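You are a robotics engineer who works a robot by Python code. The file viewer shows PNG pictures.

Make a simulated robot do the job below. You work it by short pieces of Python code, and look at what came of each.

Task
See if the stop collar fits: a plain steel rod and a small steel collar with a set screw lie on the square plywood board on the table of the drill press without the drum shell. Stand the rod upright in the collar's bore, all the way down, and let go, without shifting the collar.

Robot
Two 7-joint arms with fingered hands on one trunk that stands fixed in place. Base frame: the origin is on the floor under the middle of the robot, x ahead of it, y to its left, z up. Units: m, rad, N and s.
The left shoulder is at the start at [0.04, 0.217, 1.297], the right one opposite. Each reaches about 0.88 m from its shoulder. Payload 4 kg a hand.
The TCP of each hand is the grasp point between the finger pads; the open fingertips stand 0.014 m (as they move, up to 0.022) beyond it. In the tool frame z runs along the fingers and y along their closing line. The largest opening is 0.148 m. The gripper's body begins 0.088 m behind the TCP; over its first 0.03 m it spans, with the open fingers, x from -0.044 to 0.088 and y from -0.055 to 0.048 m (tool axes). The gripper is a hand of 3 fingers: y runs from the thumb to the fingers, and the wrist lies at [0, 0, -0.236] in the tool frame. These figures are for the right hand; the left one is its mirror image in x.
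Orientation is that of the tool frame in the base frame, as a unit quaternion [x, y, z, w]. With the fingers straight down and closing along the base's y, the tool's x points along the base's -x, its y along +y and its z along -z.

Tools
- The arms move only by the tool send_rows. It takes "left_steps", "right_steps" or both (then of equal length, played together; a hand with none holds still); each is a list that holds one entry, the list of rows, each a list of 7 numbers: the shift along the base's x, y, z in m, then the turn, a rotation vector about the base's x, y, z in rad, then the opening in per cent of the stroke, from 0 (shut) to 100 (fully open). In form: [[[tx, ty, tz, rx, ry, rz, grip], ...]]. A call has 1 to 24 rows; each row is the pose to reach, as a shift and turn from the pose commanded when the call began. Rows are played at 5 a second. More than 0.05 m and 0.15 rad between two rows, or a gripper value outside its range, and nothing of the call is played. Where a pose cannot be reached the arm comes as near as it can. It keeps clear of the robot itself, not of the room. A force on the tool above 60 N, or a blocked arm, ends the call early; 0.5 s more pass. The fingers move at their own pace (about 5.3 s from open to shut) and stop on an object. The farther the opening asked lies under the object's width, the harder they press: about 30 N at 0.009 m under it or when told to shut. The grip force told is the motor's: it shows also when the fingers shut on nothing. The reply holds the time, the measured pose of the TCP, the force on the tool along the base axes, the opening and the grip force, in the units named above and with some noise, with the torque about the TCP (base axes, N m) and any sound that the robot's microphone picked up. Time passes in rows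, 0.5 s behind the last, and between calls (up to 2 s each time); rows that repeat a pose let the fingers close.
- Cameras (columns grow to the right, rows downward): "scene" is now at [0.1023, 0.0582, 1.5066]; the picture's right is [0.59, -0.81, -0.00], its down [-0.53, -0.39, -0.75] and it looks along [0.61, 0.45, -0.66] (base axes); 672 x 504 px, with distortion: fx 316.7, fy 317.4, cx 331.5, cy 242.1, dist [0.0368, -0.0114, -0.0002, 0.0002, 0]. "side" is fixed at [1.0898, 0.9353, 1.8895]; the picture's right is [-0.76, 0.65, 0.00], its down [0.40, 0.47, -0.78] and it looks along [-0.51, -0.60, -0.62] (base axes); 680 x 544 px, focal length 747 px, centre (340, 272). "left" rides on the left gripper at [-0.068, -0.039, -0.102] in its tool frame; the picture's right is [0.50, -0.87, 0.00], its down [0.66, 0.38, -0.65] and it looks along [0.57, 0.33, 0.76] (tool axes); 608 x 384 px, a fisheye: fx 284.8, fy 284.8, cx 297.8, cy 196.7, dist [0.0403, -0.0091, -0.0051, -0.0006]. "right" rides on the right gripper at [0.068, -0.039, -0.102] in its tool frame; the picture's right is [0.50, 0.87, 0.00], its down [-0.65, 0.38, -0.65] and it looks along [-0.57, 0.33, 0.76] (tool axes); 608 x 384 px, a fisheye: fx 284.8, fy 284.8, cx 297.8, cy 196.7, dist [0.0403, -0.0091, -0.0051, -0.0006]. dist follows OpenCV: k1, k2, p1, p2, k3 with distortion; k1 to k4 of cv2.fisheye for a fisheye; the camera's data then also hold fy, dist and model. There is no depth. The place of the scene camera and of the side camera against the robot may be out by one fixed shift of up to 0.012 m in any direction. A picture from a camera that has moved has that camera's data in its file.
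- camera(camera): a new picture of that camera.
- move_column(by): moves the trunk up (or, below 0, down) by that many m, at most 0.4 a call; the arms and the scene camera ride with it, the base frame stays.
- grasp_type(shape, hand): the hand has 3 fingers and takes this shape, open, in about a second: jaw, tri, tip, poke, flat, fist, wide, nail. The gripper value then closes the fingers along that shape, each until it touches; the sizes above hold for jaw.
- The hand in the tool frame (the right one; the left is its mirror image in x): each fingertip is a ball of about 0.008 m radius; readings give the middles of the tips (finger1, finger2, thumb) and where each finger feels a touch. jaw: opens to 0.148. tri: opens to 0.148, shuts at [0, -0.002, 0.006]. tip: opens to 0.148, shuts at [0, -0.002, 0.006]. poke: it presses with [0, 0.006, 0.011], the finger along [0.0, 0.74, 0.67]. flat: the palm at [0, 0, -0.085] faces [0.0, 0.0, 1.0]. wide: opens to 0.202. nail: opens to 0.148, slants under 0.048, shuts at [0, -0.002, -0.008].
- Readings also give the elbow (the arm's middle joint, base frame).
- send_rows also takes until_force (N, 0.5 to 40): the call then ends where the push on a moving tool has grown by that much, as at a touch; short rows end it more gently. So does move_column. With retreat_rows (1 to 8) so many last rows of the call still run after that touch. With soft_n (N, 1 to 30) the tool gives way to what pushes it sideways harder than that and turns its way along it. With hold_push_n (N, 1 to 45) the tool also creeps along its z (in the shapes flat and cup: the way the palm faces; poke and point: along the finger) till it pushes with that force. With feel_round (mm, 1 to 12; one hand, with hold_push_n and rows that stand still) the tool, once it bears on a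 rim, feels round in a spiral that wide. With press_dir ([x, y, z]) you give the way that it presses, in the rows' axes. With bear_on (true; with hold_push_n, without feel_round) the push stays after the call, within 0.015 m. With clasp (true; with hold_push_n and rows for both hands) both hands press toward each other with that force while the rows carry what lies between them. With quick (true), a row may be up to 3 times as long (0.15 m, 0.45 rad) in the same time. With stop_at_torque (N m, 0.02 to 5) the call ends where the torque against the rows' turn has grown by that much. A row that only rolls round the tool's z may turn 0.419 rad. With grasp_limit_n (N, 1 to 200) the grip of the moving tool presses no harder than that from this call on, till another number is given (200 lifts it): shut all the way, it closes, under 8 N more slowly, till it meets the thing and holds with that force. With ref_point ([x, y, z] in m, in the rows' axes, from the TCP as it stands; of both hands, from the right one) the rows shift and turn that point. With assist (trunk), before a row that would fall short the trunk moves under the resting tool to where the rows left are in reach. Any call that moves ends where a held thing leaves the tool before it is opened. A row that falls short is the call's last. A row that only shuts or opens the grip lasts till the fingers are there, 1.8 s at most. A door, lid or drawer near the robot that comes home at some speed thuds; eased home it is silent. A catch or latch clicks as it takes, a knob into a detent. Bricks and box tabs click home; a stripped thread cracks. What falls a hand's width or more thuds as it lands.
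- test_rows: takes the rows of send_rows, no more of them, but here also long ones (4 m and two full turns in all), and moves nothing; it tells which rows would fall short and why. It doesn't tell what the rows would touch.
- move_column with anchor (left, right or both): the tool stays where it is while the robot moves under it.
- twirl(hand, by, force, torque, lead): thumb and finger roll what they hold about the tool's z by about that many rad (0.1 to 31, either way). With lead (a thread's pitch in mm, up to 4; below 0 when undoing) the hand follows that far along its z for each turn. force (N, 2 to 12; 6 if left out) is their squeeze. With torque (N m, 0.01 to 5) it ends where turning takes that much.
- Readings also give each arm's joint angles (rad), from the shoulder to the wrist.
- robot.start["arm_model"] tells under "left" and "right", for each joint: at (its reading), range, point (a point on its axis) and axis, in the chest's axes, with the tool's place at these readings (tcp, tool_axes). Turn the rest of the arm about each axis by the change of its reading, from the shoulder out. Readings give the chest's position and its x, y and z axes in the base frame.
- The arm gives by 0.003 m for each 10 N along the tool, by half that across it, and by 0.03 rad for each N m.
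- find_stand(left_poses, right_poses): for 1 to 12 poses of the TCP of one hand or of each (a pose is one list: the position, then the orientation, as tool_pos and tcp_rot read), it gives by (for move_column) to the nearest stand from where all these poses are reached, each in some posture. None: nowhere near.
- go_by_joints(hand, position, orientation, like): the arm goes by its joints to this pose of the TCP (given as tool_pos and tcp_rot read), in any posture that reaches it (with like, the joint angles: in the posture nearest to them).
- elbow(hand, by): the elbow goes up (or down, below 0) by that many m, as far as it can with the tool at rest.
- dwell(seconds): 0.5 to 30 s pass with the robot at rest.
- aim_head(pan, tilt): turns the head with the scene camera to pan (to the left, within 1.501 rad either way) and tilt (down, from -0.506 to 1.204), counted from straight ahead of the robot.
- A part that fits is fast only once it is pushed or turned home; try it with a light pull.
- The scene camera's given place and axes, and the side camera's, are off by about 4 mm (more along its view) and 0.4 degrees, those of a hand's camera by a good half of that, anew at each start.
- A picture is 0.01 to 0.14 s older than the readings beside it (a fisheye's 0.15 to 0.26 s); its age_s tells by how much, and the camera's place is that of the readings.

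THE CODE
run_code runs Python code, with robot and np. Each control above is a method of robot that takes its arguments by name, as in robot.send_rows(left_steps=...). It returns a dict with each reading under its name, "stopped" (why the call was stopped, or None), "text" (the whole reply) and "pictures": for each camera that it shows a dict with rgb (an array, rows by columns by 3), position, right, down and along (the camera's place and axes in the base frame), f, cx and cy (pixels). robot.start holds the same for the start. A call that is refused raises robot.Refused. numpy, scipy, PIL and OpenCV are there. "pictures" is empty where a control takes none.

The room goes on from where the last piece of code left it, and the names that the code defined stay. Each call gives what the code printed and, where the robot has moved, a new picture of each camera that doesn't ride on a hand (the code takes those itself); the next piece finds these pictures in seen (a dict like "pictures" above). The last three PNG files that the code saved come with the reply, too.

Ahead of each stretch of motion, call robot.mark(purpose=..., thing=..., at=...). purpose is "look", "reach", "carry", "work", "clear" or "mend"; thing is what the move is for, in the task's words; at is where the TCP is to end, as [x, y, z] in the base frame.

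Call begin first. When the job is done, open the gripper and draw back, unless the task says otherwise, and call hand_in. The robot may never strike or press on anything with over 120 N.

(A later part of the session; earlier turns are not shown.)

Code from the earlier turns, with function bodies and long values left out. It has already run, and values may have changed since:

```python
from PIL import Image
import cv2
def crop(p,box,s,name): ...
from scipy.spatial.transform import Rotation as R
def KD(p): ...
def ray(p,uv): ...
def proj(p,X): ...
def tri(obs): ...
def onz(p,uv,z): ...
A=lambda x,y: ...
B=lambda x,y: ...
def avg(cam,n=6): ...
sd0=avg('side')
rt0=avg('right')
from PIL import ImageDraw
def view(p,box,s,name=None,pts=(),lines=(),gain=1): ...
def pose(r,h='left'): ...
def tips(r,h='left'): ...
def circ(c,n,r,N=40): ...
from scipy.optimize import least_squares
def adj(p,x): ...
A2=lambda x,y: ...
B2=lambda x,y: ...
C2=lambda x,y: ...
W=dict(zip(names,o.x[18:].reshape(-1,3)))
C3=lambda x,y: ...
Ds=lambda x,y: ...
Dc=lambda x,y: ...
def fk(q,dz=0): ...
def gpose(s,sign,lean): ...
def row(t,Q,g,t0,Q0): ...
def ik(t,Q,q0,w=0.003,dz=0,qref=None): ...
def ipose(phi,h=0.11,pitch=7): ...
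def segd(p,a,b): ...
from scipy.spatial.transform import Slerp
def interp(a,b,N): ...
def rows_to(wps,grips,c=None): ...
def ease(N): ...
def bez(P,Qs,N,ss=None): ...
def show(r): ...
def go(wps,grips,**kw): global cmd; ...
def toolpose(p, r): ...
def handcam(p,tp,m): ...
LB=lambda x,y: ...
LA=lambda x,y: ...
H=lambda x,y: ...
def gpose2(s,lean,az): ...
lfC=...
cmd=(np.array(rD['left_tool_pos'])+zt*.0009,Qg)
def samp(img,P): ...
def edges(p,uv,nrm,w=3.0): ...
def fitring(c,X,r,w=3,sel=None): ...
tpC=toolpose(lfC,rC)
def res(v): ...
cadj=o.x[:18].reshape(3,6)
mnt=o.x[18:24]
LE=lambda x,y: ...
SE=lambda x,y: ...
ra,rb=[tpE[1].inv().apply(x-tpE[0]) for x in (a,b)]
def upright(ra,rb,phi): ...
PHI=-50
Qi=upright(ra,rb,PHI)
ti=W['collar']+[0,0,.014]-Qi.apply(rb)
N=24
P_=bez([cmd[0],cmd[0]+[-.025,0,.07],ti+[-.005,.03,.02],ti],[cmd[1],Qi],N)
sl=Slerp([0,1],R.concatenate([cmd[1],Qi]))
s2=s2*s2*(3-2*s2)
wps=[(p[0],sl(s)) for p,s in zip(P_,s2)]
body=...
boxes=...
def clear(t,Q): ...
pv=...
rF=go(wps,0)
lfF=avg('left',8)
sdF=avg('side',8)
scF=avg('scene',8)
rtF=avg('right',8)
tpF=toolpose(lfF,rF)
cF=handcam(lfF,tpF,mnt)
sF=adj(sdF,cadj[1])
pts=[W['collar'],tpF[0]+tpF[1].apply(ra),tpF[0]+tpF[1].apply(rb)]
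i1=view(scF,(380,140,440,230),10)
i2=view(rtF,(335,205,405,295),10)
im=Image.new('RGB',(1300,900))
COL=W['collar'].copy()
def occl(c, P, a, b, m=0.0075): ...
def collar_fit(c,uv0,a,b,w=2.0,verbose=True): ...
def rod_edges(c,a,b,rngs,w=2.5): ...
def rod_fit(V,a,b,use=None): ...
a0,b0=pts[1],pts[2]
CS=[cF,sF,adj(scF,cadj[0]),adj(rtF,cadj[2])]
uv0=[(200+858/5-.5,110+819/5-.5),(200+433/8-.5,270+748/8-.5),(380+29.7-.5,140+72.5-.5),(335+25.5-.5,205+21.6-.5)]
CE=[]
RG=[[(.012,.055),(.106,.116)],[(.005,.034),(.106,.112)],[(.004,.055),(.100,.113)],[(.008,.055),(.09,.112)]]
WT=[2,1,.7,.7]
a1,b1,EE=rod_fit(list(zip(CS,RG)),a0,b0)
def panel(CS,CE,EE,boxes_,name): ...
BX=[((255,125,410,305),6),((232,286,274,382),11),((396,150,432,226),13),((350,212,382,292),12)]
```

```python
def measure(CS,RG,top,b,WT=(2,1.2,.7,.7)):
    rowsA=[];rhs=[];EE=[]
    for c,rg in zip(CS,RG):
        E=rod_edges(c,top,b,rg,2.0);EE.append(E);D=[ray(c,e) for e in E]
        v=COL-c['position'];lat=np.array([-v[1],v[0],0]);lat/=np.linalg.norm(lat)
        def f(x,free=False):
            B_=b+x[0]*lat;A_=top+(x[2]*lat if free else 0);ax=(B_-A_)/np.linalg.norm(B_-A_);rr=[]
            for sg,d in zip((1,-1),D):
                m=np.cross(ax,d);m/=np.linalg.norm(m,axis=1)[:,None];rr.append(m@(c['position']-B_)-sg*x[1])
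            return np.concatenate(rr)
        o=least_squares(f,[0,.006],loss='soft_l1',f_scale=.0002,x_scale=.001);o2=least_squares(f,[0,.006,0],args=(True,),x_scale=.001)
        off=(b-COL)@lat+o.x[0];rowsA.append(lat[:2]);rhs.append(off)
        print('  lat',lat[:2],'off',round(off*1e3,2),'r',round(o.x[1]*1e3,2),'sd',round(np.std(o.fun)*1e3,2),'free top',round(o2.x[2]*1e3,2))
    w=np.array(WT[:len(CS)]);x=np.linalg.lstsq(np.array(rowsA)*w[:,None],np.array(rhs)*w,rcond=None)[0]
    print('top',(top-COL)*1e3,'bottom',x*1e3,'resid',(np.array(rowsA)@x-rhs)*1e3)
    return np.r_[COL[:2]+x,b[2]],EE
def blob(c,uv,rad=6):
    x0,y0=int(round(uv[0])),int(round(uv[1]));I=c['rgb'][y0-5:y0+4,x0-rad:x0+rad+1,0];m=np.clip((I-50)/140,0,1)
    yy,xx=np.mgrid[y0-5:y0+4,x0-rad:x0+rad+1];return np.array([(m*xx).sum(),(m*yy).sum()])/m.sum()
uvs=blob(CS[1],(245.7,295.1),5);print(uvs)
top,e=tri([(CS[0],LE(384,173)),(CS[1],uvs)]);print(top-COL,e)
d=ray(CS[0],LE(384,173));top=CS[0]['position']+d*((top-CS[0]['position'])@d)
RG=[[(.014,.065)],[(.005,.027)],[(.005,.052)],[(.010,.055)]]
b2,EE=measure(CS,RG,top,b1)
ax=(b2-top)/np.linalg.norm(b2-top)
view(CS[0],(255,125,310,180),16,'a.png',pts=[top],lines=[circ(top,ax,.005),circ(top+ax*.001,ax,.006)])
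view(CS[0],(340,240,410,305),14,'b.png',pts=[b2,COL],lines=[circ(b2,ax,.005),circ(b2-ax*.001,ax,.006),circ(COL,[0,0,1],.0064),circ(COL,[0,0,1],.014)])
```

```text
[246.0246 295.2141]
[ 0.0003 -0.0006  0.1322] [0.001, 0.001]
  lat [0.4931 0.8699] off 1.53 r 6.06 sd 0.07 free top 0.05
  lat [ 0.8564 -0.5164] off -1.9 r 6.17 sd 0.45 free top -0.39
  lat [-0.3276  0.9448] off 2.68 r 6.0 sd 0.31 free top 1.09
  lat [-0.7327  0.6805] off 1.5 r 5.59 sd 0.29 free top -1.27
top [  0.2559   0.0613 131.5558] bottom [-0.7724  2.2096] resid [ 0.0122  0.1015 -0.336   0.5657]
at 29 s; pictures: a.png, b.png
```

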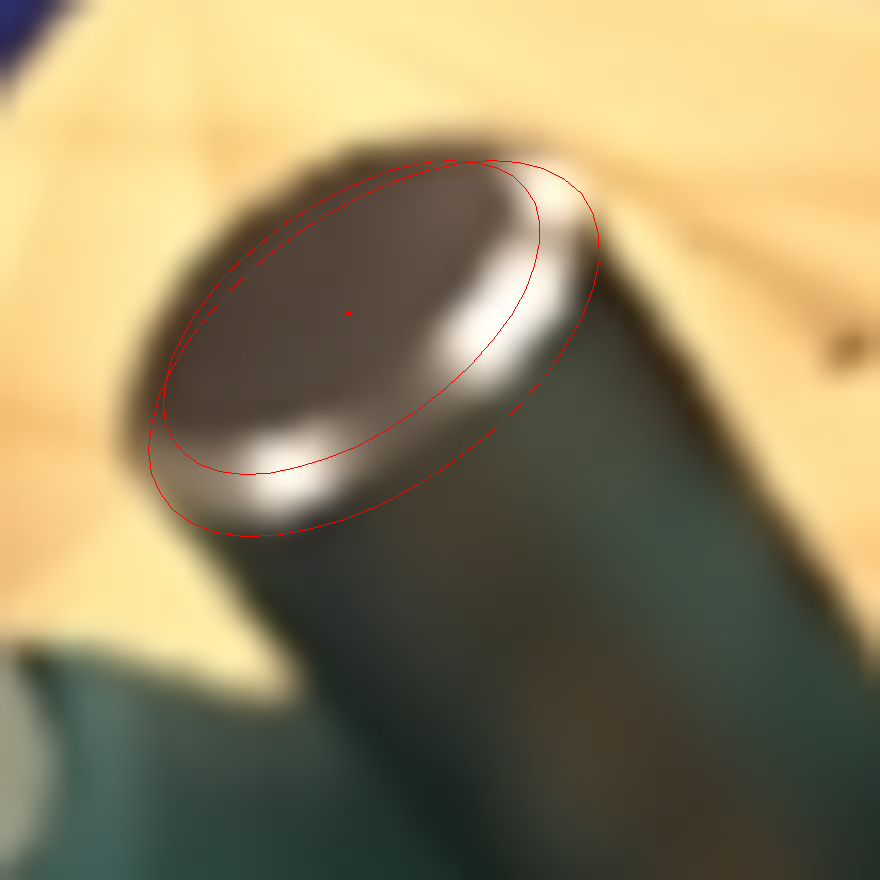

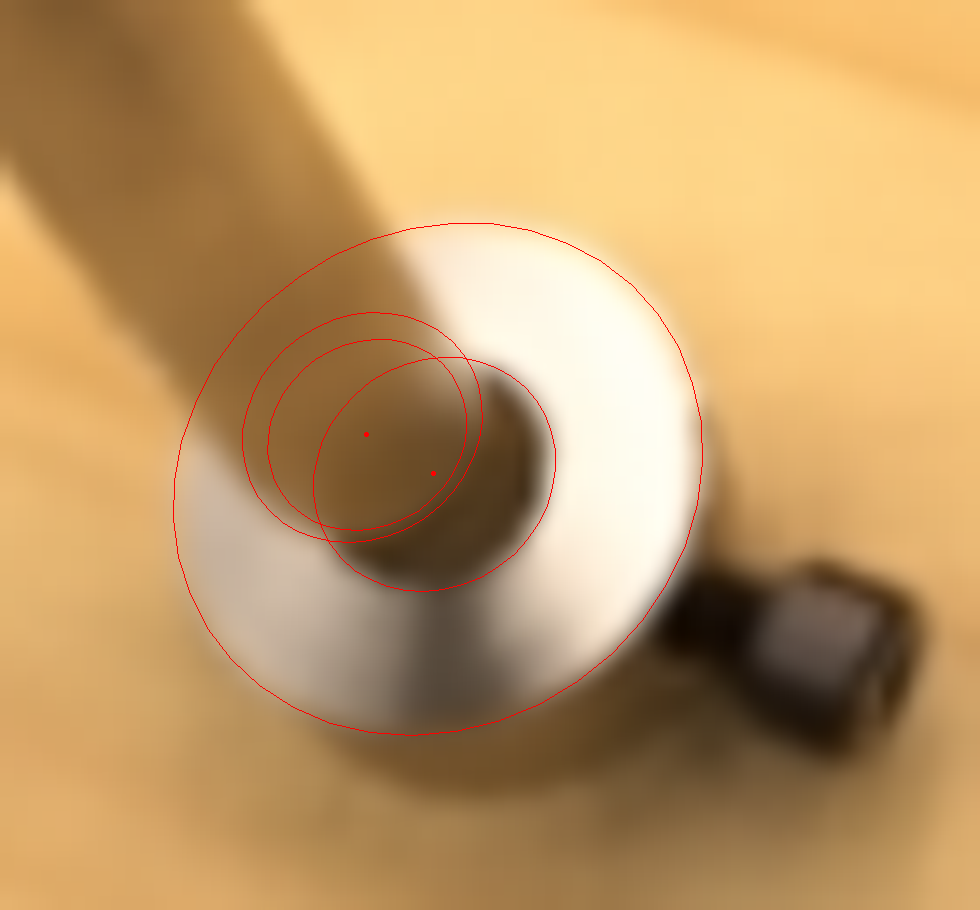

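```python
TOPUV=np.array(LE(384,173))+[-1.2,-1.3]
top,e=tri([(CS[0],TOPUV),(CS[1],uvs)]);d=ray(CS[0],TOPUV);top=CS[0]['position']+d*((top-CS[0]['position'])@d);print(top-COL,e)
b2[2]=top[2]-.12
ax=(b2-top)/np.linalg.norm(b2-top);rv=np.cross(ax,[0,0,-1]);print(rv)
dQ=R.from_rotvec(rv)
tgt=COL+[0,0,.003]
dt=tgt-(tpF[0]+dQ.apply(b2-tpF[0]));print(dt)
rG=go(bez([cmd[0],cmd[0]+dt],[cmd[1],dQ*cmd[1]],5),0)
def look(r,a,b):
    P=[avg(k,8) for k in ('left','side','scene','right')]
    tp=toolpose(P[0],r);C=[handcam(P[0],tp,mnt),adj(P[1],cadj[1]),adj(P[2],cadj[0]),adj(P[3],cadj[2])]
    return tp,C
tpG,CG=look(rG,None,None);print(tpG[0]-tpF[0],(tpG[1]*tpF[1].inv()).as_rotvec())
aG,bG=tgt+[0,0,.12],tgt.copy()
def shift(p,q,box):
    f=lambda c:np.ascontiguousarray(c['rgb'][box[1]:box[3],box[0]:box[2]].mean(2),np.float32)
    M=np.eye(2,3,dtype=np.float32);_,M=cv2.findTransformECC(f(p),f(q),M,cv2.MOTION_TRANSLATION,(3,100,1e-6),None,3);return M[:,2]
RB={1:(180,325,243,372),2:(420,205,480,265),3:(290,165,345,228)}
def anchor(C,a,b):
    X,E=collar_fit(C[0],proj(C[0],COL+[-.001,0,0]),a,b);c=dict(C[0]);c['position']=c['position']+COL-X;out=[c];CE=[E]
    for i in (1,2,3):
        s=shift(CS[i],C[i],RB[i]);print('  shift',i,s);c=dict(CS[i]);c['rgb']=C[i]['rgb']
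        X=onz(c,proj(c,COL)+s,COL[2]);c['position']=c['position']+COL-X;out.append(c);CE.append(proj(c,circ(COL,[0,0,1],.014,24)))
    return out,CE
CG,CEG=anchor(CG,aG,bG)
def gettop(C,a):
    uvs=blob(C[1],proj(C[1],a),5);uvs=blob(C[1],uvs,5);t,e=tri([(C[0],TOPUV),(C[1],uvs)]);d=ray(C[0],TOPUV);return C[0]['position']+d*((t-C[0]['position'])@d)
topG=gettop(CG,aG);bG[2]=topG[2]-.12
RG=[[(.022,.065)],[(.014,.027)],[(.011,.052)],[(.017,.055)]]
bG,EEG=measure(CG,RG,topG,bG)
panel(CG[1:],CEG[1:],EEG[1:],BX[1:],'a.png')
ax=(bG-topG)/.12
i1=view(CG[0],(345,245,400,300),13,pts=[bG,COL],lines=[circ(bG-ax*.001,ax,.006),circ(COL,[0,0,1],.0064),circ(COL,[0,0,1],.014)]);i2=view(CG[0],(345,245,400,300),13)
im=Image.new('RGB',(1430,715));im.paste(i1,(0,0));im.paste(i2,(715,0));im.save('b.png')
```

```text
[0.0005 0.     0.1322] [0.0007, 0.0007]
[-0.0183 -0.0105 -0.    ]
[-0.0002 -0.0006 -0.009 ]
time_s: 30.4
left_tool_pos: [0.6882, 0.2591, 1.1769]
left_tcp_rot: [0.305, 0.688, -0.292, 0.59]
left_contact_force: [-0.1, 0.0, -1.8]
left_moment: [0.01, -0.04, -0.03]
left_finger_gap: 0.008
left_gripper_force: 23.9
left_shape: nail
left_fingertips: [[-0.0061, 0.0039, -0.009], [0.0056, 0.0056, -0.0096], [-0.0006, -0.0166, -0.0091]]
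left_touch: [[-0.0022, 0.0041, -0.0059], -, [0.0006, -0.0125, -0.0076]]
left_joint angles: [0.88, 0.789, -0.55, 1.326, 2.271, -0.932, 0.866]
left_elbow: [0.264, 0.463, 1.1457]
left joints allow a turn about the tool's z of: [4.189, -2.618]
chest position: [0.0062, 0.0021, 1.2964]
stopped: None
[-0.001  -0.0008 -0.0082] [-0.0184 -0.0106 -0.0013]
  collar [-1.5971 -1.1079] [ 6.3    13.8924] [0, 57] 0.09
  shift 1 [-0.0014  0.0117]
  shift 2 [0.0737 0.0009]
  shift 3 [-0.0126  0.0305]
  lat [0.5024 0.8646] off 0.5 r 6.13 sd 0.06 free top -0.06
  lat [ 0.8564 -0.5163] off -0.48 r 6.15 sd 0.29 free top 3.22
  lat [-0.3273  0.9449] off 0.74 r 5.91 sd 0.26 free top 0.64
  lat [-0.7326  0.6807] off 0.94 r 5.61 sd 0.32 free top -0.74
top [  0.1481   0.5014 123.489 ] bottom [-0.2306  0.7187] resid [ 0.0056 -0.0891  0.0195 -0.2837]
at 30 s; pictures: scene, side, a.png, b.png
```

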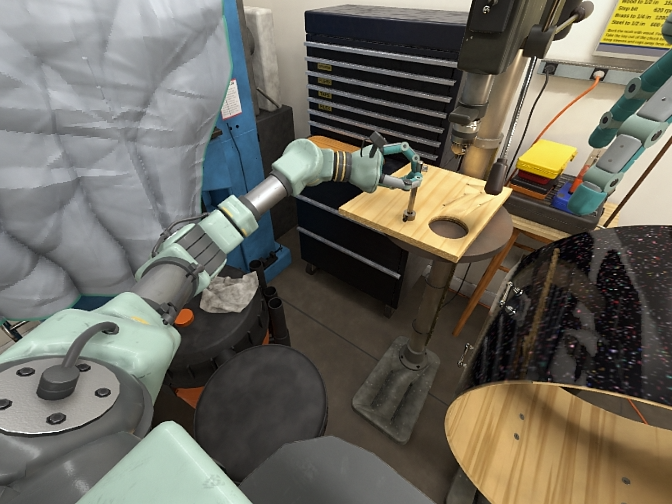

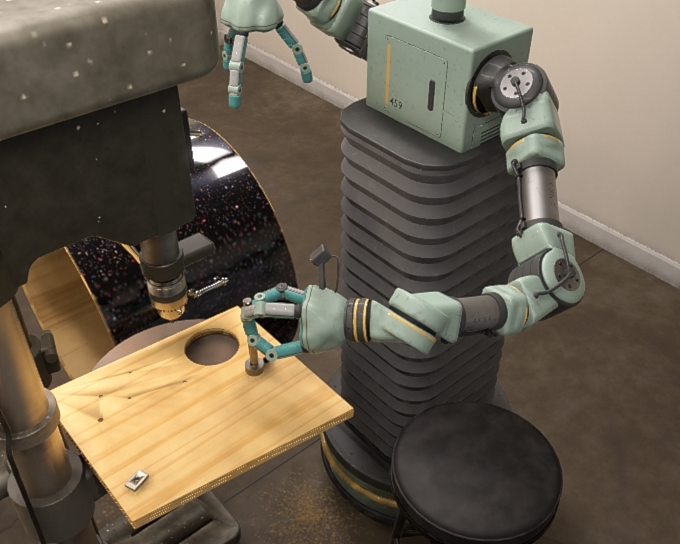

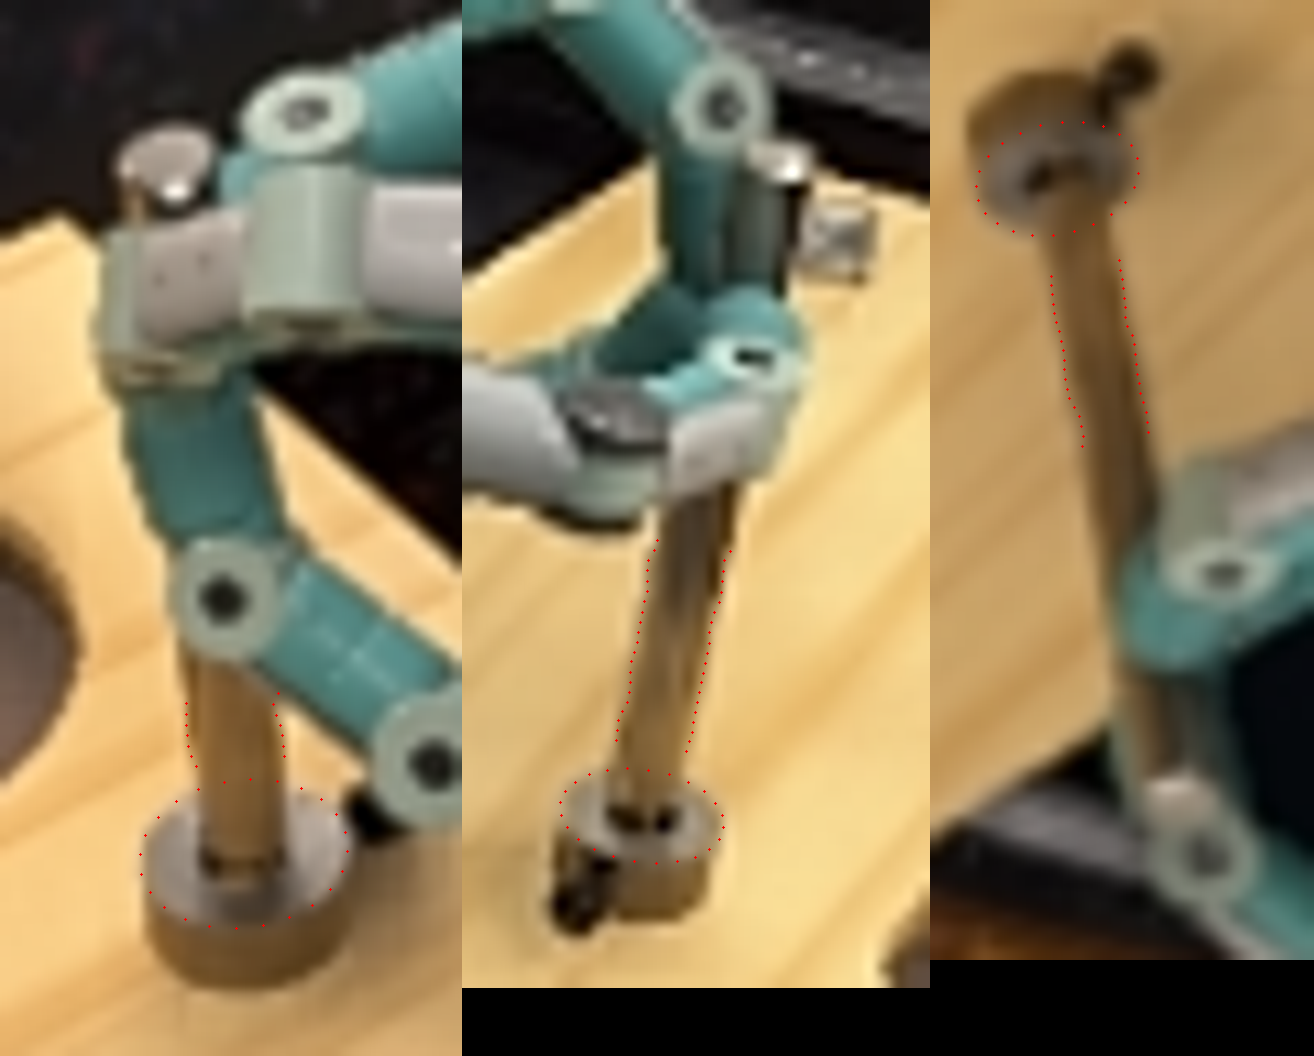

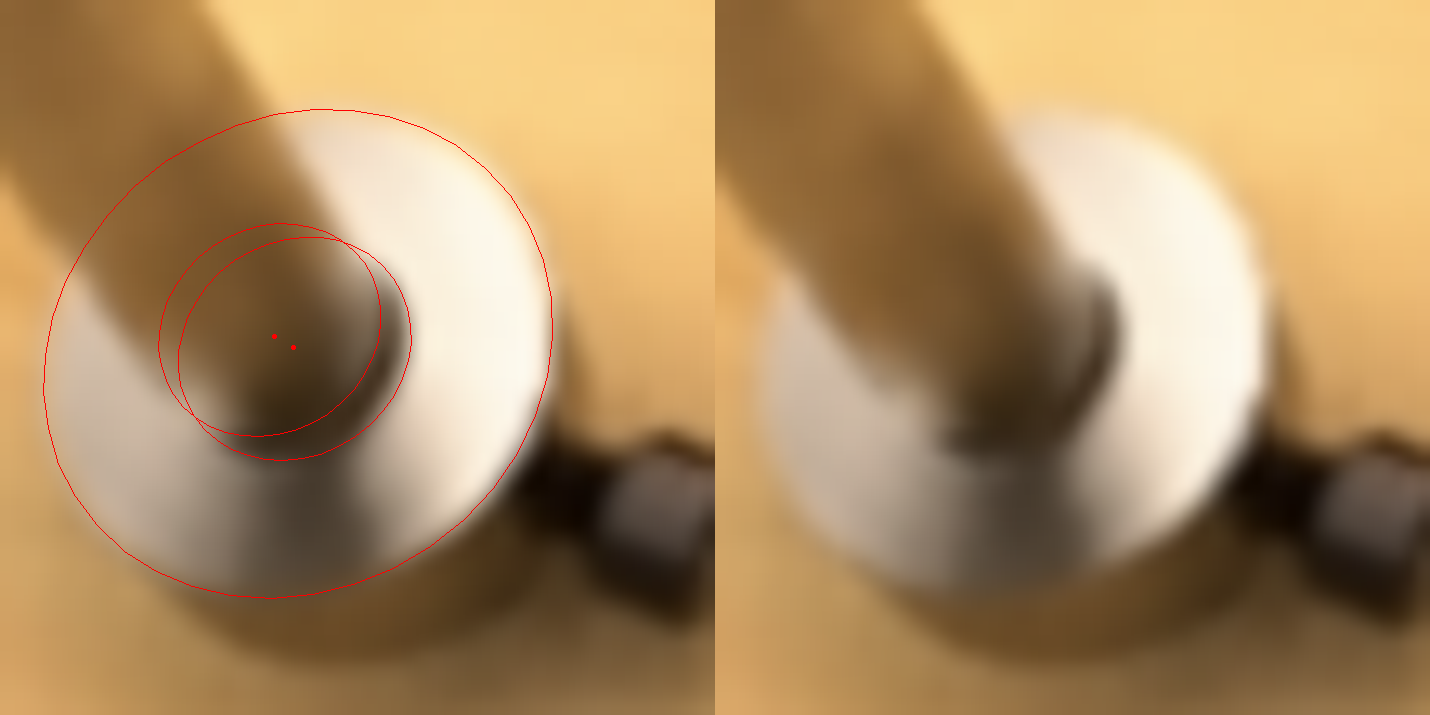

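```python
p0,Q1=cmd;cor=np.array([.00023,-.0007,0])
hs=[.0005,.001,.0018,.0026,.0034,.0042,.005,.006,.0072,.0086,.010,.0114,.0128,.014,.015,.016,.0168,.0176,.0184,.0192,.020]
robot.mark(purpose='carry',thing='plain steel rod',at=(p0+cor-[0,0,.019]).tolist())
rH=go([(p0+cor-[0,0,h],Q1) for h in hs],0,until_force=2.5)
tpH,CH_=look(rH,None,None);print(tpH[0]-tpG[0],(tpH[1]*tpG[1].inv()).as_rotvec())
aH=topG+tpH[0]-tpG[0];bH=bG+tpH[0]-tpG[0]
CHH,CEH=anchor(CH_,aH,bH)
topH=gettop(CHH,aH);print('top',(topH-COL)*1e3)
panel(CHH[1:],CEH[1:],[[np.zeros((0,2))]]*3,BX[1:],'a.png')
view(CHH[0],(240,120,430,320),5,'b.png')
```

```text
time_s: 32.9
left_tool_pos: [0.6879, 0.2591, 1.1731]
left_tcp_rot: [0.304, 0.688, -0.291, 0.591]
left_contact_force: [-0.6, -0.3, 2.0]
left_moment: [-0.01, -0.01, 0.0]
left_finger_gap: 0.008
left_gripper_force: 23.7
left_shape: nail
left_fingertips: [[-0.0061, 0.0039, -0.009], [0.0056, 0.0056, -0.0096], [-0.0006, -0.0166, -0.0091]]
left_touch: [[-0.0024, 0.0044, -0.0059], -, [-0.0007, -0.0124, -0.0074]]
left_joint angles: [0.871, 0.785, -0.546, 1.321, 2.272, -0.932, 0.855]
left_elbow: [0.2631, 0.4627, 1.1443]
left joints allow a turn about the tool's z of: [4.189, -2.618]
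chest position: [0.006, 0.002, 1.2964]
stopped in row 10 (left hand): the force on the tool changed by as much as was asked; the commanded pose now lies on the row's line, as far along as the tool got
stopped: stopped in row 10 (left hand): the force on the tool changed by as much as was asked; the commanded pose now lies on the row's line, as far along as the tool got
[-0.0002 -0.0001 -0.0038] [-0.0008 -0.0012  0.0008]
  collar [-1.0774 -0.7875] [ 6.3    13.9065] [0, 57] 0.084
  shift 1 [-0.0048  0.0167]
  shift 2 [ 0.0362 -0.0014]
  shift 3 [-0.0136  0.0113]
top [  0.3754  -0.4928 118.9774]
at 33 s; pictures: scene, side, a.png, b.png
```

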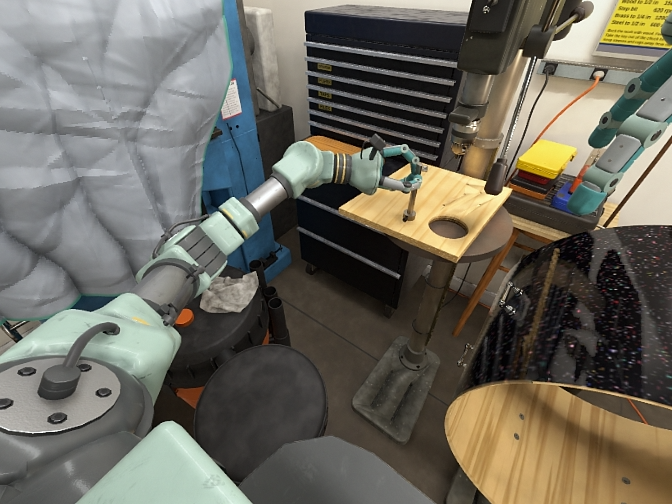

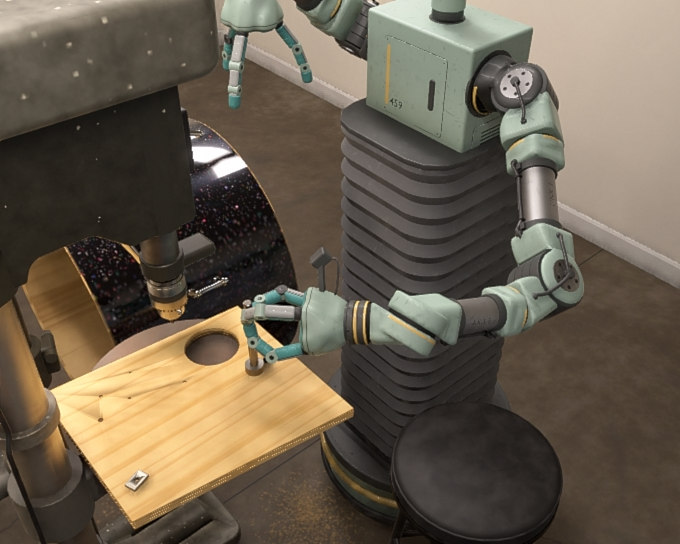

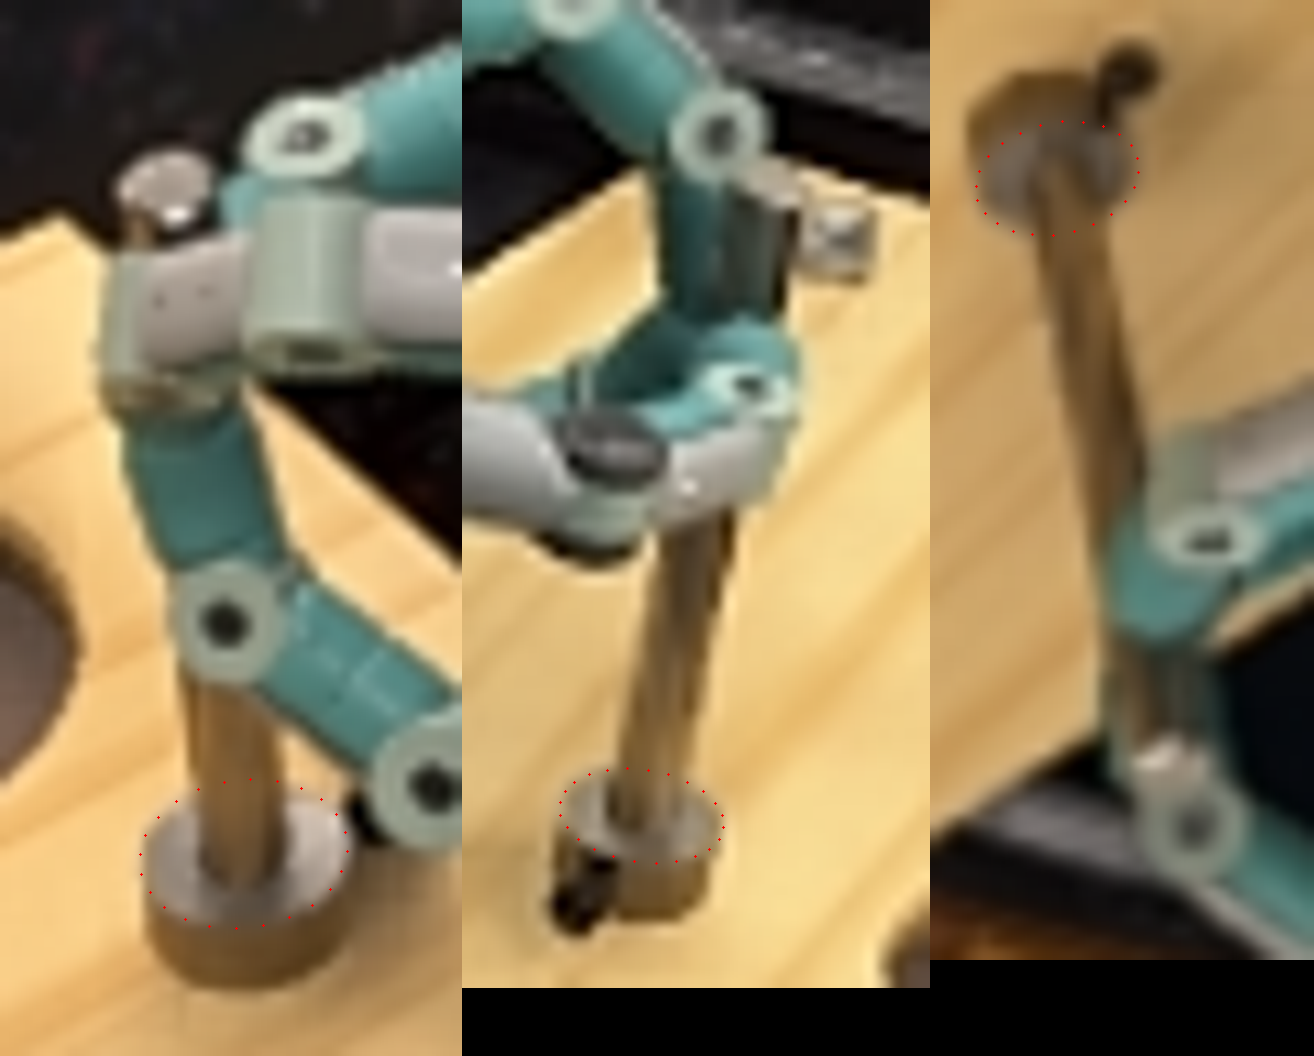

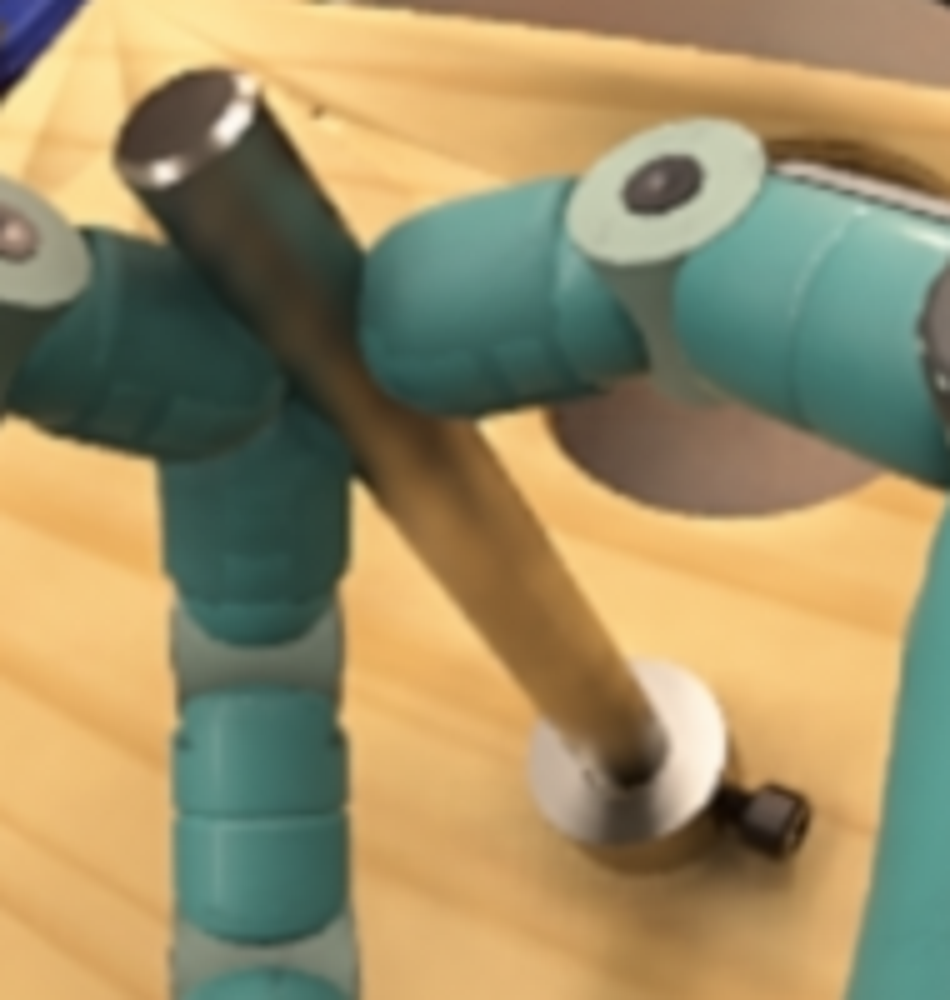

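```python
bH=np.r_[COL[:2],topH[2]-.12]
RG=[[(.026,.065)],[(.016,.028)],[(.014,.052)],[(.020,.055)]]
bH,EEH=measure(CHH,RG,topH,bH)
ax=(bH-topH)/.12
i1=view(CHH[0],(338,243,393,298),13,pts=[bH,COL],lines=[circ(bH-ax*.001,ax,.006),circ(COL,[0,0,1],.0064),circ(COL,[0,0,1],.014)]);i2=view(CHH[0],(338,243,393,298),13)
im=Image.new('RGB',(1430,715));im.paste(i1,(0,0));im.paste(i2,(715,0));im.save('a.png')
ims=[view(c,(240,345,270,380),16) for c in (sd0,CG[1],CHH[1])]
im=Image.new('RGB',(1440,560));[im.paste(i,(480*k,0)) for k,i in enumerate(ims)];im.save('b.png')
print('rod shift in hand cam',shift(CG[0],CHH[0],(258,128,300,162)),shift(CS[0],CHH[0],(258,128,300,162)))
for c in (CS[0],CG[0],CHH[0]):
    out=[]
    for y in (230,240,248):
        x=332.5+(y-230)*.70
        E,G=edges(c,np.array([[x-14,y],[x+13,y]],float),np.array([[1,0],[1,0.]]),5);out.append(E[:,0].round(2))
    print(out)
view(lfC,(110,0,215,100),9,'c.png',gain=1.5)
cC=handcam(lfC,tpC,mnt);X=onz(cC,H(310,104),COL[2]);print(fitring(cC,X,.0064,2),fitring(cC,X,.014,2))
```

```text
lat [0.4946 0.8691] off -0.26 r 6.14 sd 0.07 free top 0.0
  lat [ 0.8564 -0.5163] off -0.27 r 6.26 sd 0.53 free top -4.72
  lat [-0.3274  0.9449] off 0.29 r 5.94 sd 0.33 free top 1.71
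  lat [-0.7326  0.6807] off -0.44 r 5.88 sd 0.44 free top -1.73
top [  0.3754  -0.4928 118.9774] bottom [-0.2756 -0.1265] resid [ 0.0111  0.1027 -0.32    0.5573]
rod shift in hand cam [-0.1335  0.076 ] [-0.1566  0.0514]
[array([322.4, 350.1]), array([329.8, 356.9]), array([335.6, 362.2])]
[array([322.3, 350.1]), array([329.8, 356.9]), array([335.6, 362.2])]
[array([322.4, 350. ]), array([329.8, 356.8]), array([335.6, 362.2])]
(array([0.6819, 0.2611, 1.0827]), np.float64(0.006442021580078753), np.float64(2.9207311771860776e-05)) (array([0.6818, 0.2611, 1.0827]), np.float64(0.01401626003074213), np.float64(3.8405268600388495e-05))
at 33 s; pictures: a.png, b.png, c.png
```

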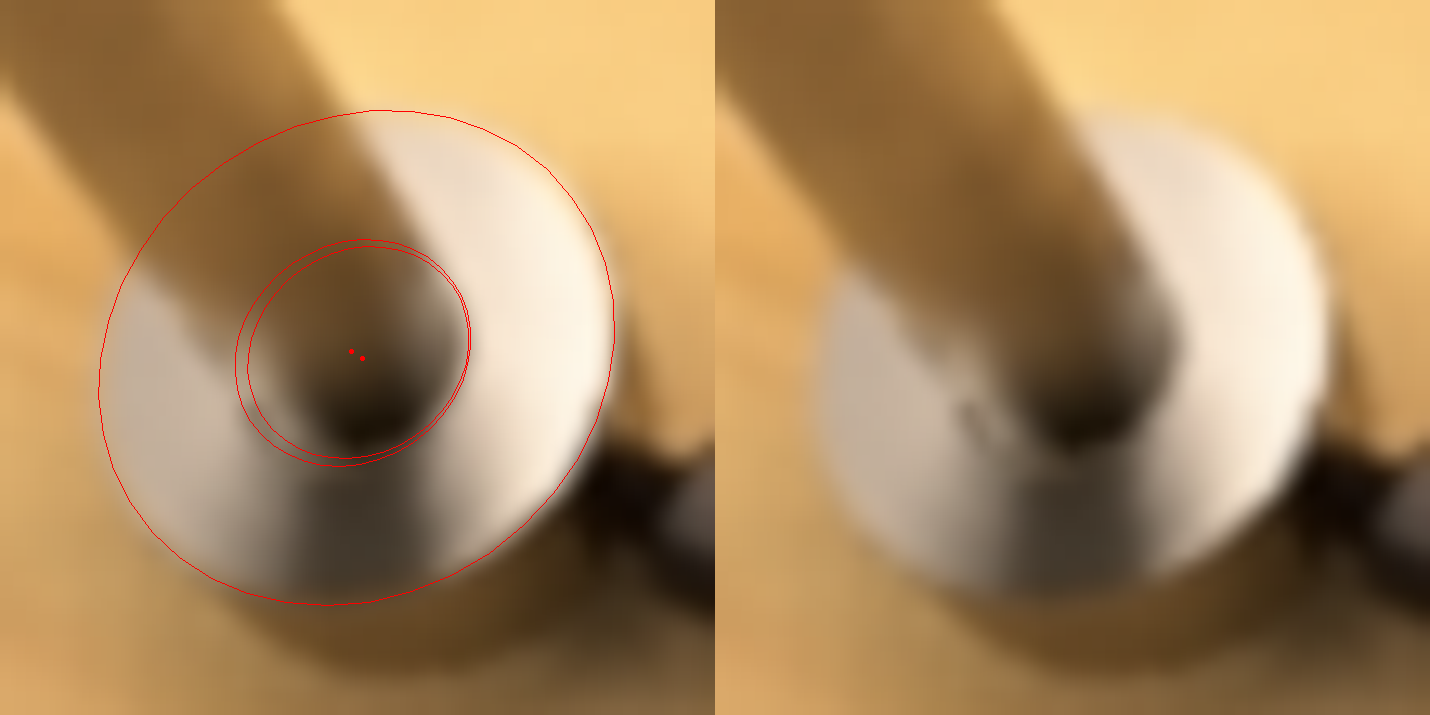

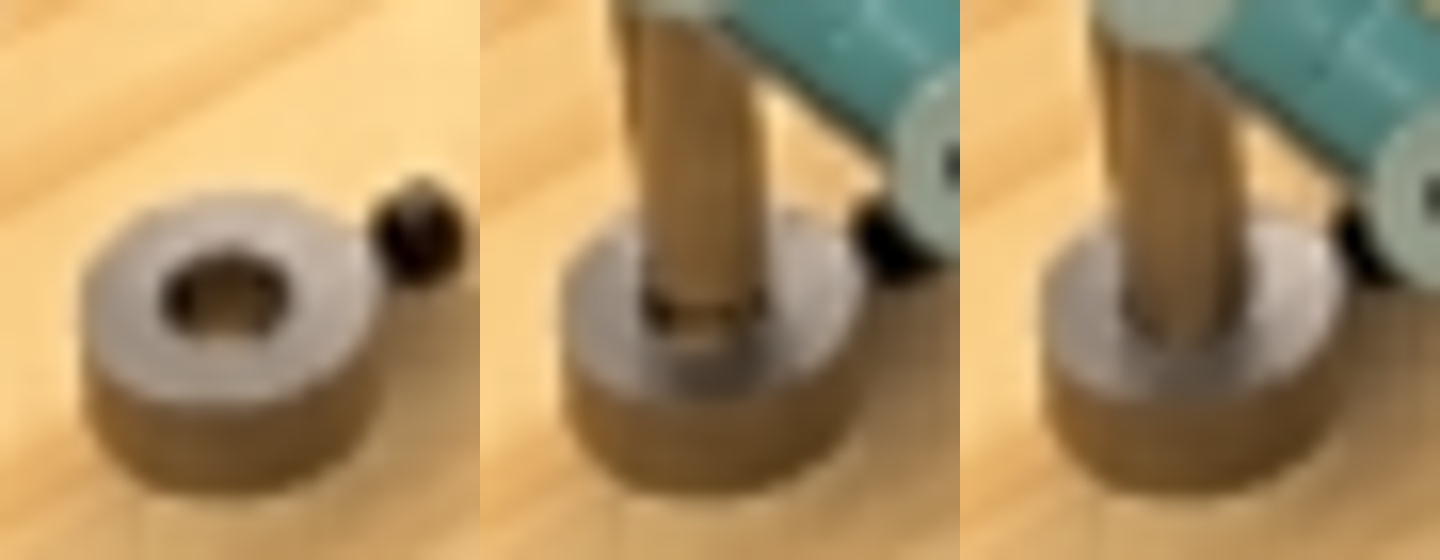

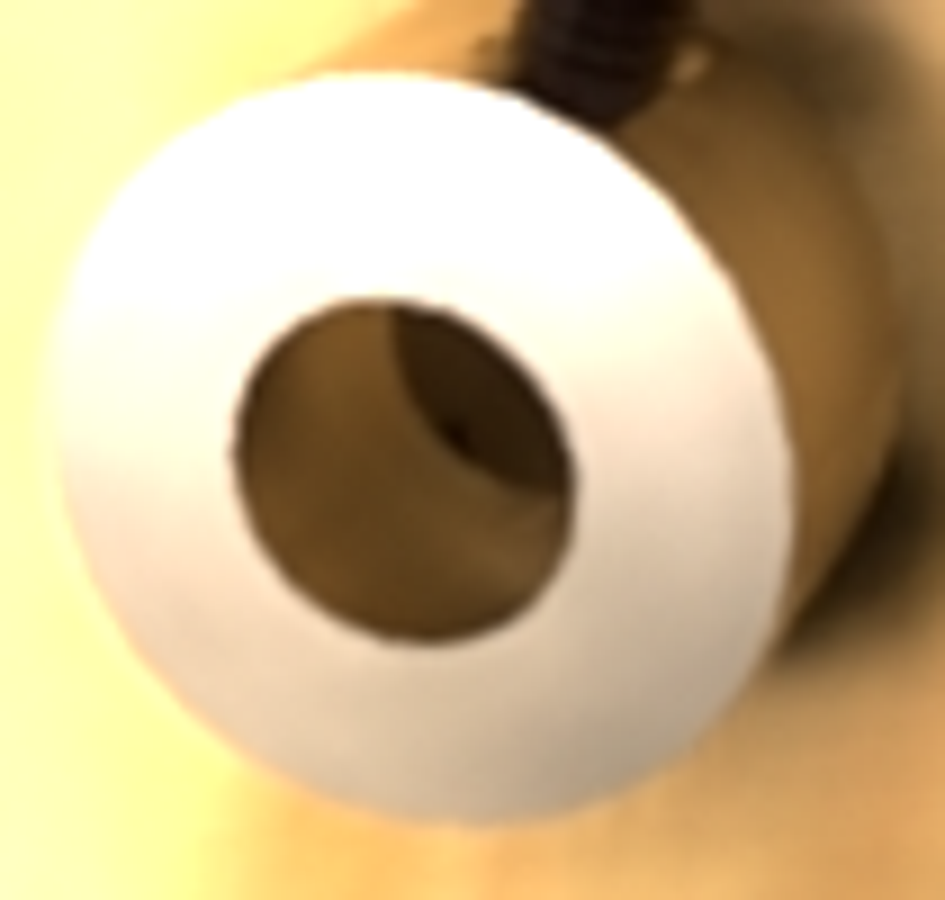

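```python
def incam(c,X): return np.array([c['right'],c['down'],c['along']])@(X-c['position'])
def fromcam(c,x): return c['position']+x@np.array([c['right'],c['down'],c['along']])
for c,b in ((CS[0],b2),(CG[0],bG),(CHH[0],bH)): print((fromcam(CHH[0],incam(c,b))-COL)*1e3)
# the same fit with edges taken in linear light
def lin(c):
    q=dict(c);q['rgb']=255*(np.clip(c['rgb'],0,255)/255)**2.2;return q
for nm,c,a,b in (('F',CS[0],top,b2),('G',CG[0],topG,bG),('H',CHH[0],topH,bH)):
    print(nm)
    for cc in (c,lin(c)):
        X,E=collar_fit(cc,proj(c,COL),a,b)
    X,E=collar_fit(c,proj(c,COL),a,b,verbose=False)
    P=onz(c,E,COL[2])-COL;rr=np.hypot(P[:,0],P[:,1])*1e3;an=np.degrees(np.arctan2(P[:,1],P[:,0]))%360
    print(' '.join(f'{x:.0f}:{y:.2f}' for x,y in list(zip(an,rr))[::2]))
print('unhidden collar in the fixed cameras')
for i,p in ((1,sd0),(3,rt0)):
    c=dict(CS[i]);c['rgb']=p['rgb'];print(i,shift(CS[i],c,RB[i]))
    for cc in (c,lin(c)):
        print((fitring(cc,COL,.0062,1.5)[0]-COL)*1e3,(fitring(cc,COL,.014,1.5)[0]-COL)*1e3)
```

```text
[-0.9368  0.2533 -0.0165]
[-0.8007  0.1736 -0.362 ]
[-0.2756 -0.1265 -1.0226]
F
  collar [-0.0274 -0.021 ] [ 6.066  13.8536] [30, 56] 0.083
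  collar [ 0.0474 -0.0201] [ 6.3721 13.7243] [33, 55] 0.076
105:6.06 115:6.06 125:6.30 135:6.31 145:6.24 155:6.17 165:6.25 175:6.10 185:6.02 195:5.88 205:5.81 215:5.96 225:6.03 235:6.03 245:6.03 20:13.98 30:13.74 40:13.74 50:13.75 60:13.89 70:13.75 80:13.83 90:13.55 100:13.77 110:13.77 120:13.55 130:13.63 140:13.86 150:13.94 160:14.02 170:14.10 180:14.10 190:13.81 200:13.81 210:13.53 220:13.96 230:13.88 240:14.02 250:13.95 260:14.02 270:14.02 280:13.79 290:14.02
G
  collar [-0.0149 -0.0006] [ 6.3    13.8875] [0, 56] 0.077
  collar [0.0086 0.0156] [ 6.3    13.7555] [0, 51] 0.071
15:13.88 25:13.96 35:14.03 45:13.95 55:13.81 65:13.95 75:13.89 85:13.54 95:13.82 105:13.54 115:13.82 125:13.75 135:14.33 145:13.90 155:14.12 165:14.12 175:14.19 185:13.97 195:14.04 205:13.76 215:13.83 225:13.76 235:13.90 245:13.83 255:13.82 265:13.89 275:13.74 285:13.97
H
  collar [ 0.0099 -0.0038] [ 6.3   13.915] [0, 57] 0.075
  collar [0.0773 0.0196] [ 6.3  13.84] [0, 55] 0.07
10:14.16 20:14.00 30:13.99 40:13.99 50:13.99 60:14.05 70:13.85 80:13.84 90:13.77 100:13.77 110:13.63 120:13.62 130:13.62 140:14.05 150:14.05 160:14.05 170:14.26 180:14.12 190:13.90 200:13.97 210:13.84 220:13.77 230:13.78 240:13.85 250:13.92 260:13.92 270:13.85 280:13.85 290:13.77
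unhidden collar in the fixed cameras
1 [-0.0564  0.046 ]
[0.1636 0.0152 0.    ] [0.1681 0.2227 0.    ]
[ 0.0796 -0.0975  0.    ] [0.1251 0.0423 0.    ]
3 [-0.1429 -0.1815]
[-0.1174 -0.5887  0.    ] [-0.4235 -1.3349  0.    ]
[-0.3378 -0.7243  0.    ] [ 0.0037 -0.9768  0.    ]
at 33 s; pictures: none, as the robot has not moved
```

```python
cmd=(p0+cor-[0,0,.0052],Q1);p1=cmd[0];c2=np.array([.00058,.00012,0])
rI=go([(p1+[0,0,.0008],Q1),(p1+c2*.5+[0,0,.0013],Q1),(p1+c2+[0,0,.0013],Q1)],0)
tpI,CI_=look(rI,None,None);print(tpI[0]-tpH[0],(tpI[1]*tpH[1].inv()).as_rotvec())
aI=topH+[0,0,.001];bI=np.r_[COL[:2],bH[2]+.001]
CI,CEI=anchor(CI_,aI,bI);topI=gettop(CI,aI)
bI,EEI=measure(CI,RG,topI,bI)
s=shift(CHH[0],CI[0],(383,268,412,300));print('screw shift px',s,'-> hand moved',(onz(CHH[0],(395,284),1.076)-onz(CHH[0],np.array([395,284])+s,1.076))*1e3)
print('side: finger shift',shift(CHH[1],CI[1],(246,328,260,343)),shift(CHH[1],CI[1],(240,280,300,316)))
im=Image.new('RGB',(1430,715));im.paste(view(CHH[0],(338,243,393,298),13),(0,0));im.paste(view(CI[0],(338,243,393,298),13),(715,0));im.save('a.png')
```

```text
time_s: 33.8
left_tool_pos: [0.6878, 0.2592, 1.1736]
left_tcp_rot: [0.304, 0.688, -0.291, 0.591]
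left_contact_force: [-0.6, 0.0, -1.1]
left_moment: [-0.01, -0.04, 0.01]
left_finger_gap: 0.008
left_gripper_force: 24.1
left_shape: nail
left_fingertips: [[-0.0061, 0.0039, -0.009], [0.0056, 0.0056, -0.0096], [-0.0006, -0.0166, -0.0091]]
left_touch: [[-0.0024, 0.0043, -0.0056], -, [-0.0005, -0.0118, -0.0065]]
left_joint angles: [0.873, 0.787, -0.546, 1.325, 2.271, -0.932, 0.857]
left_elbow: [0.2631, 0.4627, 1.1443]
left joints allow a turn about the tool's z of: [4.189, -2.618]
chest position: [0.0062, 0.0021, 1.2964]
stopped: None
[-0.0001  0.0001  0.0005] [ 0.0004 -0.0001  0.    ]
  collar [-0.8888 -1.1865] [ 6.3    13.9965] [0, 57] 0.074
  shift 1 [-0.006   0.0158]
  shift 2 [0.074  0.0103]
  shift 3 [-0.0125 -0.0247]
  lat [0.497  0.8677] off 0.34 r 6.2 sd 0.06 free top -0.16
  lat [ 0.8564 -0.5163] off -1.06 r 6.06 sd 0.21 free top 4.08
  lat [-0.3273  0.9449] off 1.28 r 5.99 sd 0.32 free top 1.43
  lat [-0.7326  0.6807] off 0.71 r 5.64 sd 0.47 free top -1.87
top [  0.4381  -0.203  119.2275] bottom [-0.6995  0.8128] resid [ 0.0137  0.0436 -0.2871  0.3536]
screw shift px [ 0.2599 -0.202 ] -> hand moved [0.1008 0.1929 0.    ]
side: finger shift [ 0.1404 -0.2929] [ 0.0517 -0.1317]
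at 34 s; pictures: scene, side, a.png
```

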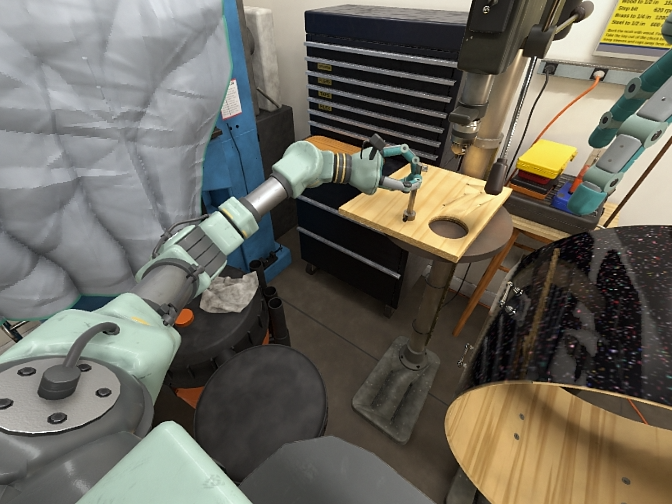

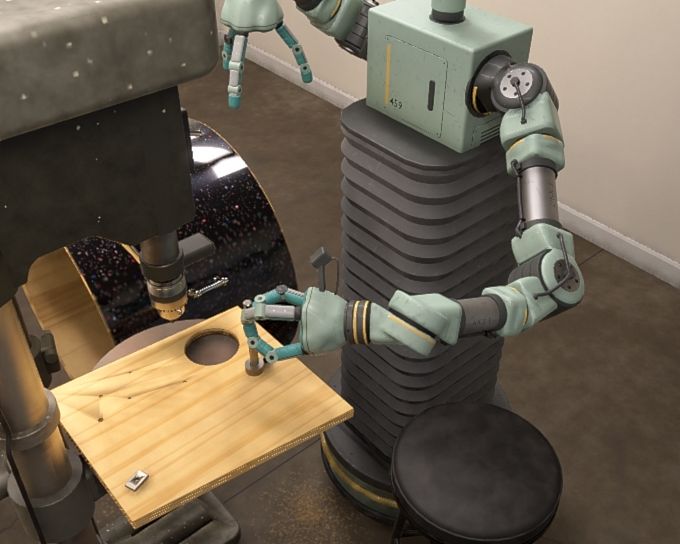

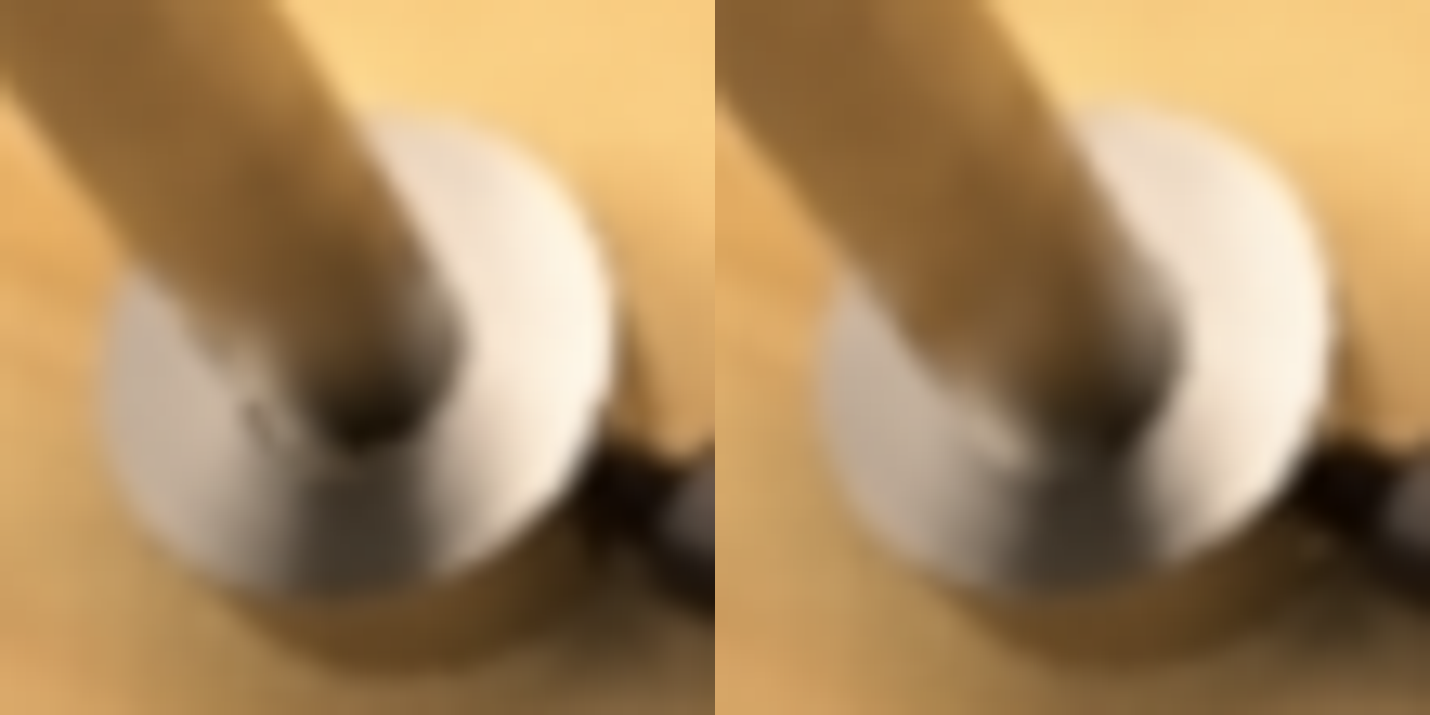

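```python
for c in (CS[0],CG[0],CHH[0],CI[0]):
    out=[]
    for y in (222,230,240,248):
        x=336+(y-230)*.70
        E,G=edges(c,np.array([[x-14,y],[x+14,y]],float),np.array([[1,0],[1,0.]]),5);out.append(E[:,0].round(2))
    print(out)
print('rod top shift in hand cam',shift(CHH[0],CI[0],(258,128,300,162)))
ims=[view(c,(240,335,270,380),16) for c in (CG[1],CHH[1],CI[1])]
im=Image.new('RGB',(1440,720));[im.paste(i,(480*k,0)) for k,i in enumerate(ims)];im.save('a.png')
def dv(p,q,box,s):
    d=dict(p);d['rgb']=128+4*(q['rgb']*p['rgb'].mean()/q['rgb'].mean()-p['rgb']);return view(d,box,s)
im=Image.new('RGB',(1520,800));im.paste(dv(CHH[0],CI[0],(240,120,430,320),4),(0,0));im.paste(dv(CG[0],CHH[0],(240,120,430,320),4),(760,0));im.save('b.png')
im=Image.new('RGB',(1400,960));im.paste(dv(CHH[1],CI[1],(232,286,282,382),10),(0,0));im.paste(dv(CHH[2],CI[2],(396,150,432,226),12),(500,0));im.paste(dv(CHH[3],CI[3],(350,212,382,292),12),(950,0));im.save('c.png')
```

```text
[array([316. , 346.3]), array([322.4, 351.1]), array([330.2, 357.3]), array([336.7, 362.3])]
[array([316.1, 346.2]), array([322.3, 351.2]), array([330.4, 357.2]), array([336.7, 362.2])]
[array([316. , 346.3]), array([322.4, 351. ]), array([330.6, 357.2]), array([336.8, 362.3])]
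[array([316.2, 345.8]), array([322.3, 350.6]), array([329.8, 356.8]), array([336.1, 361.8])]
rod top shift in hand cam [ 0.1541 -0.216 ]
at 34 s; pictures: a.png, b.png, c.png
```

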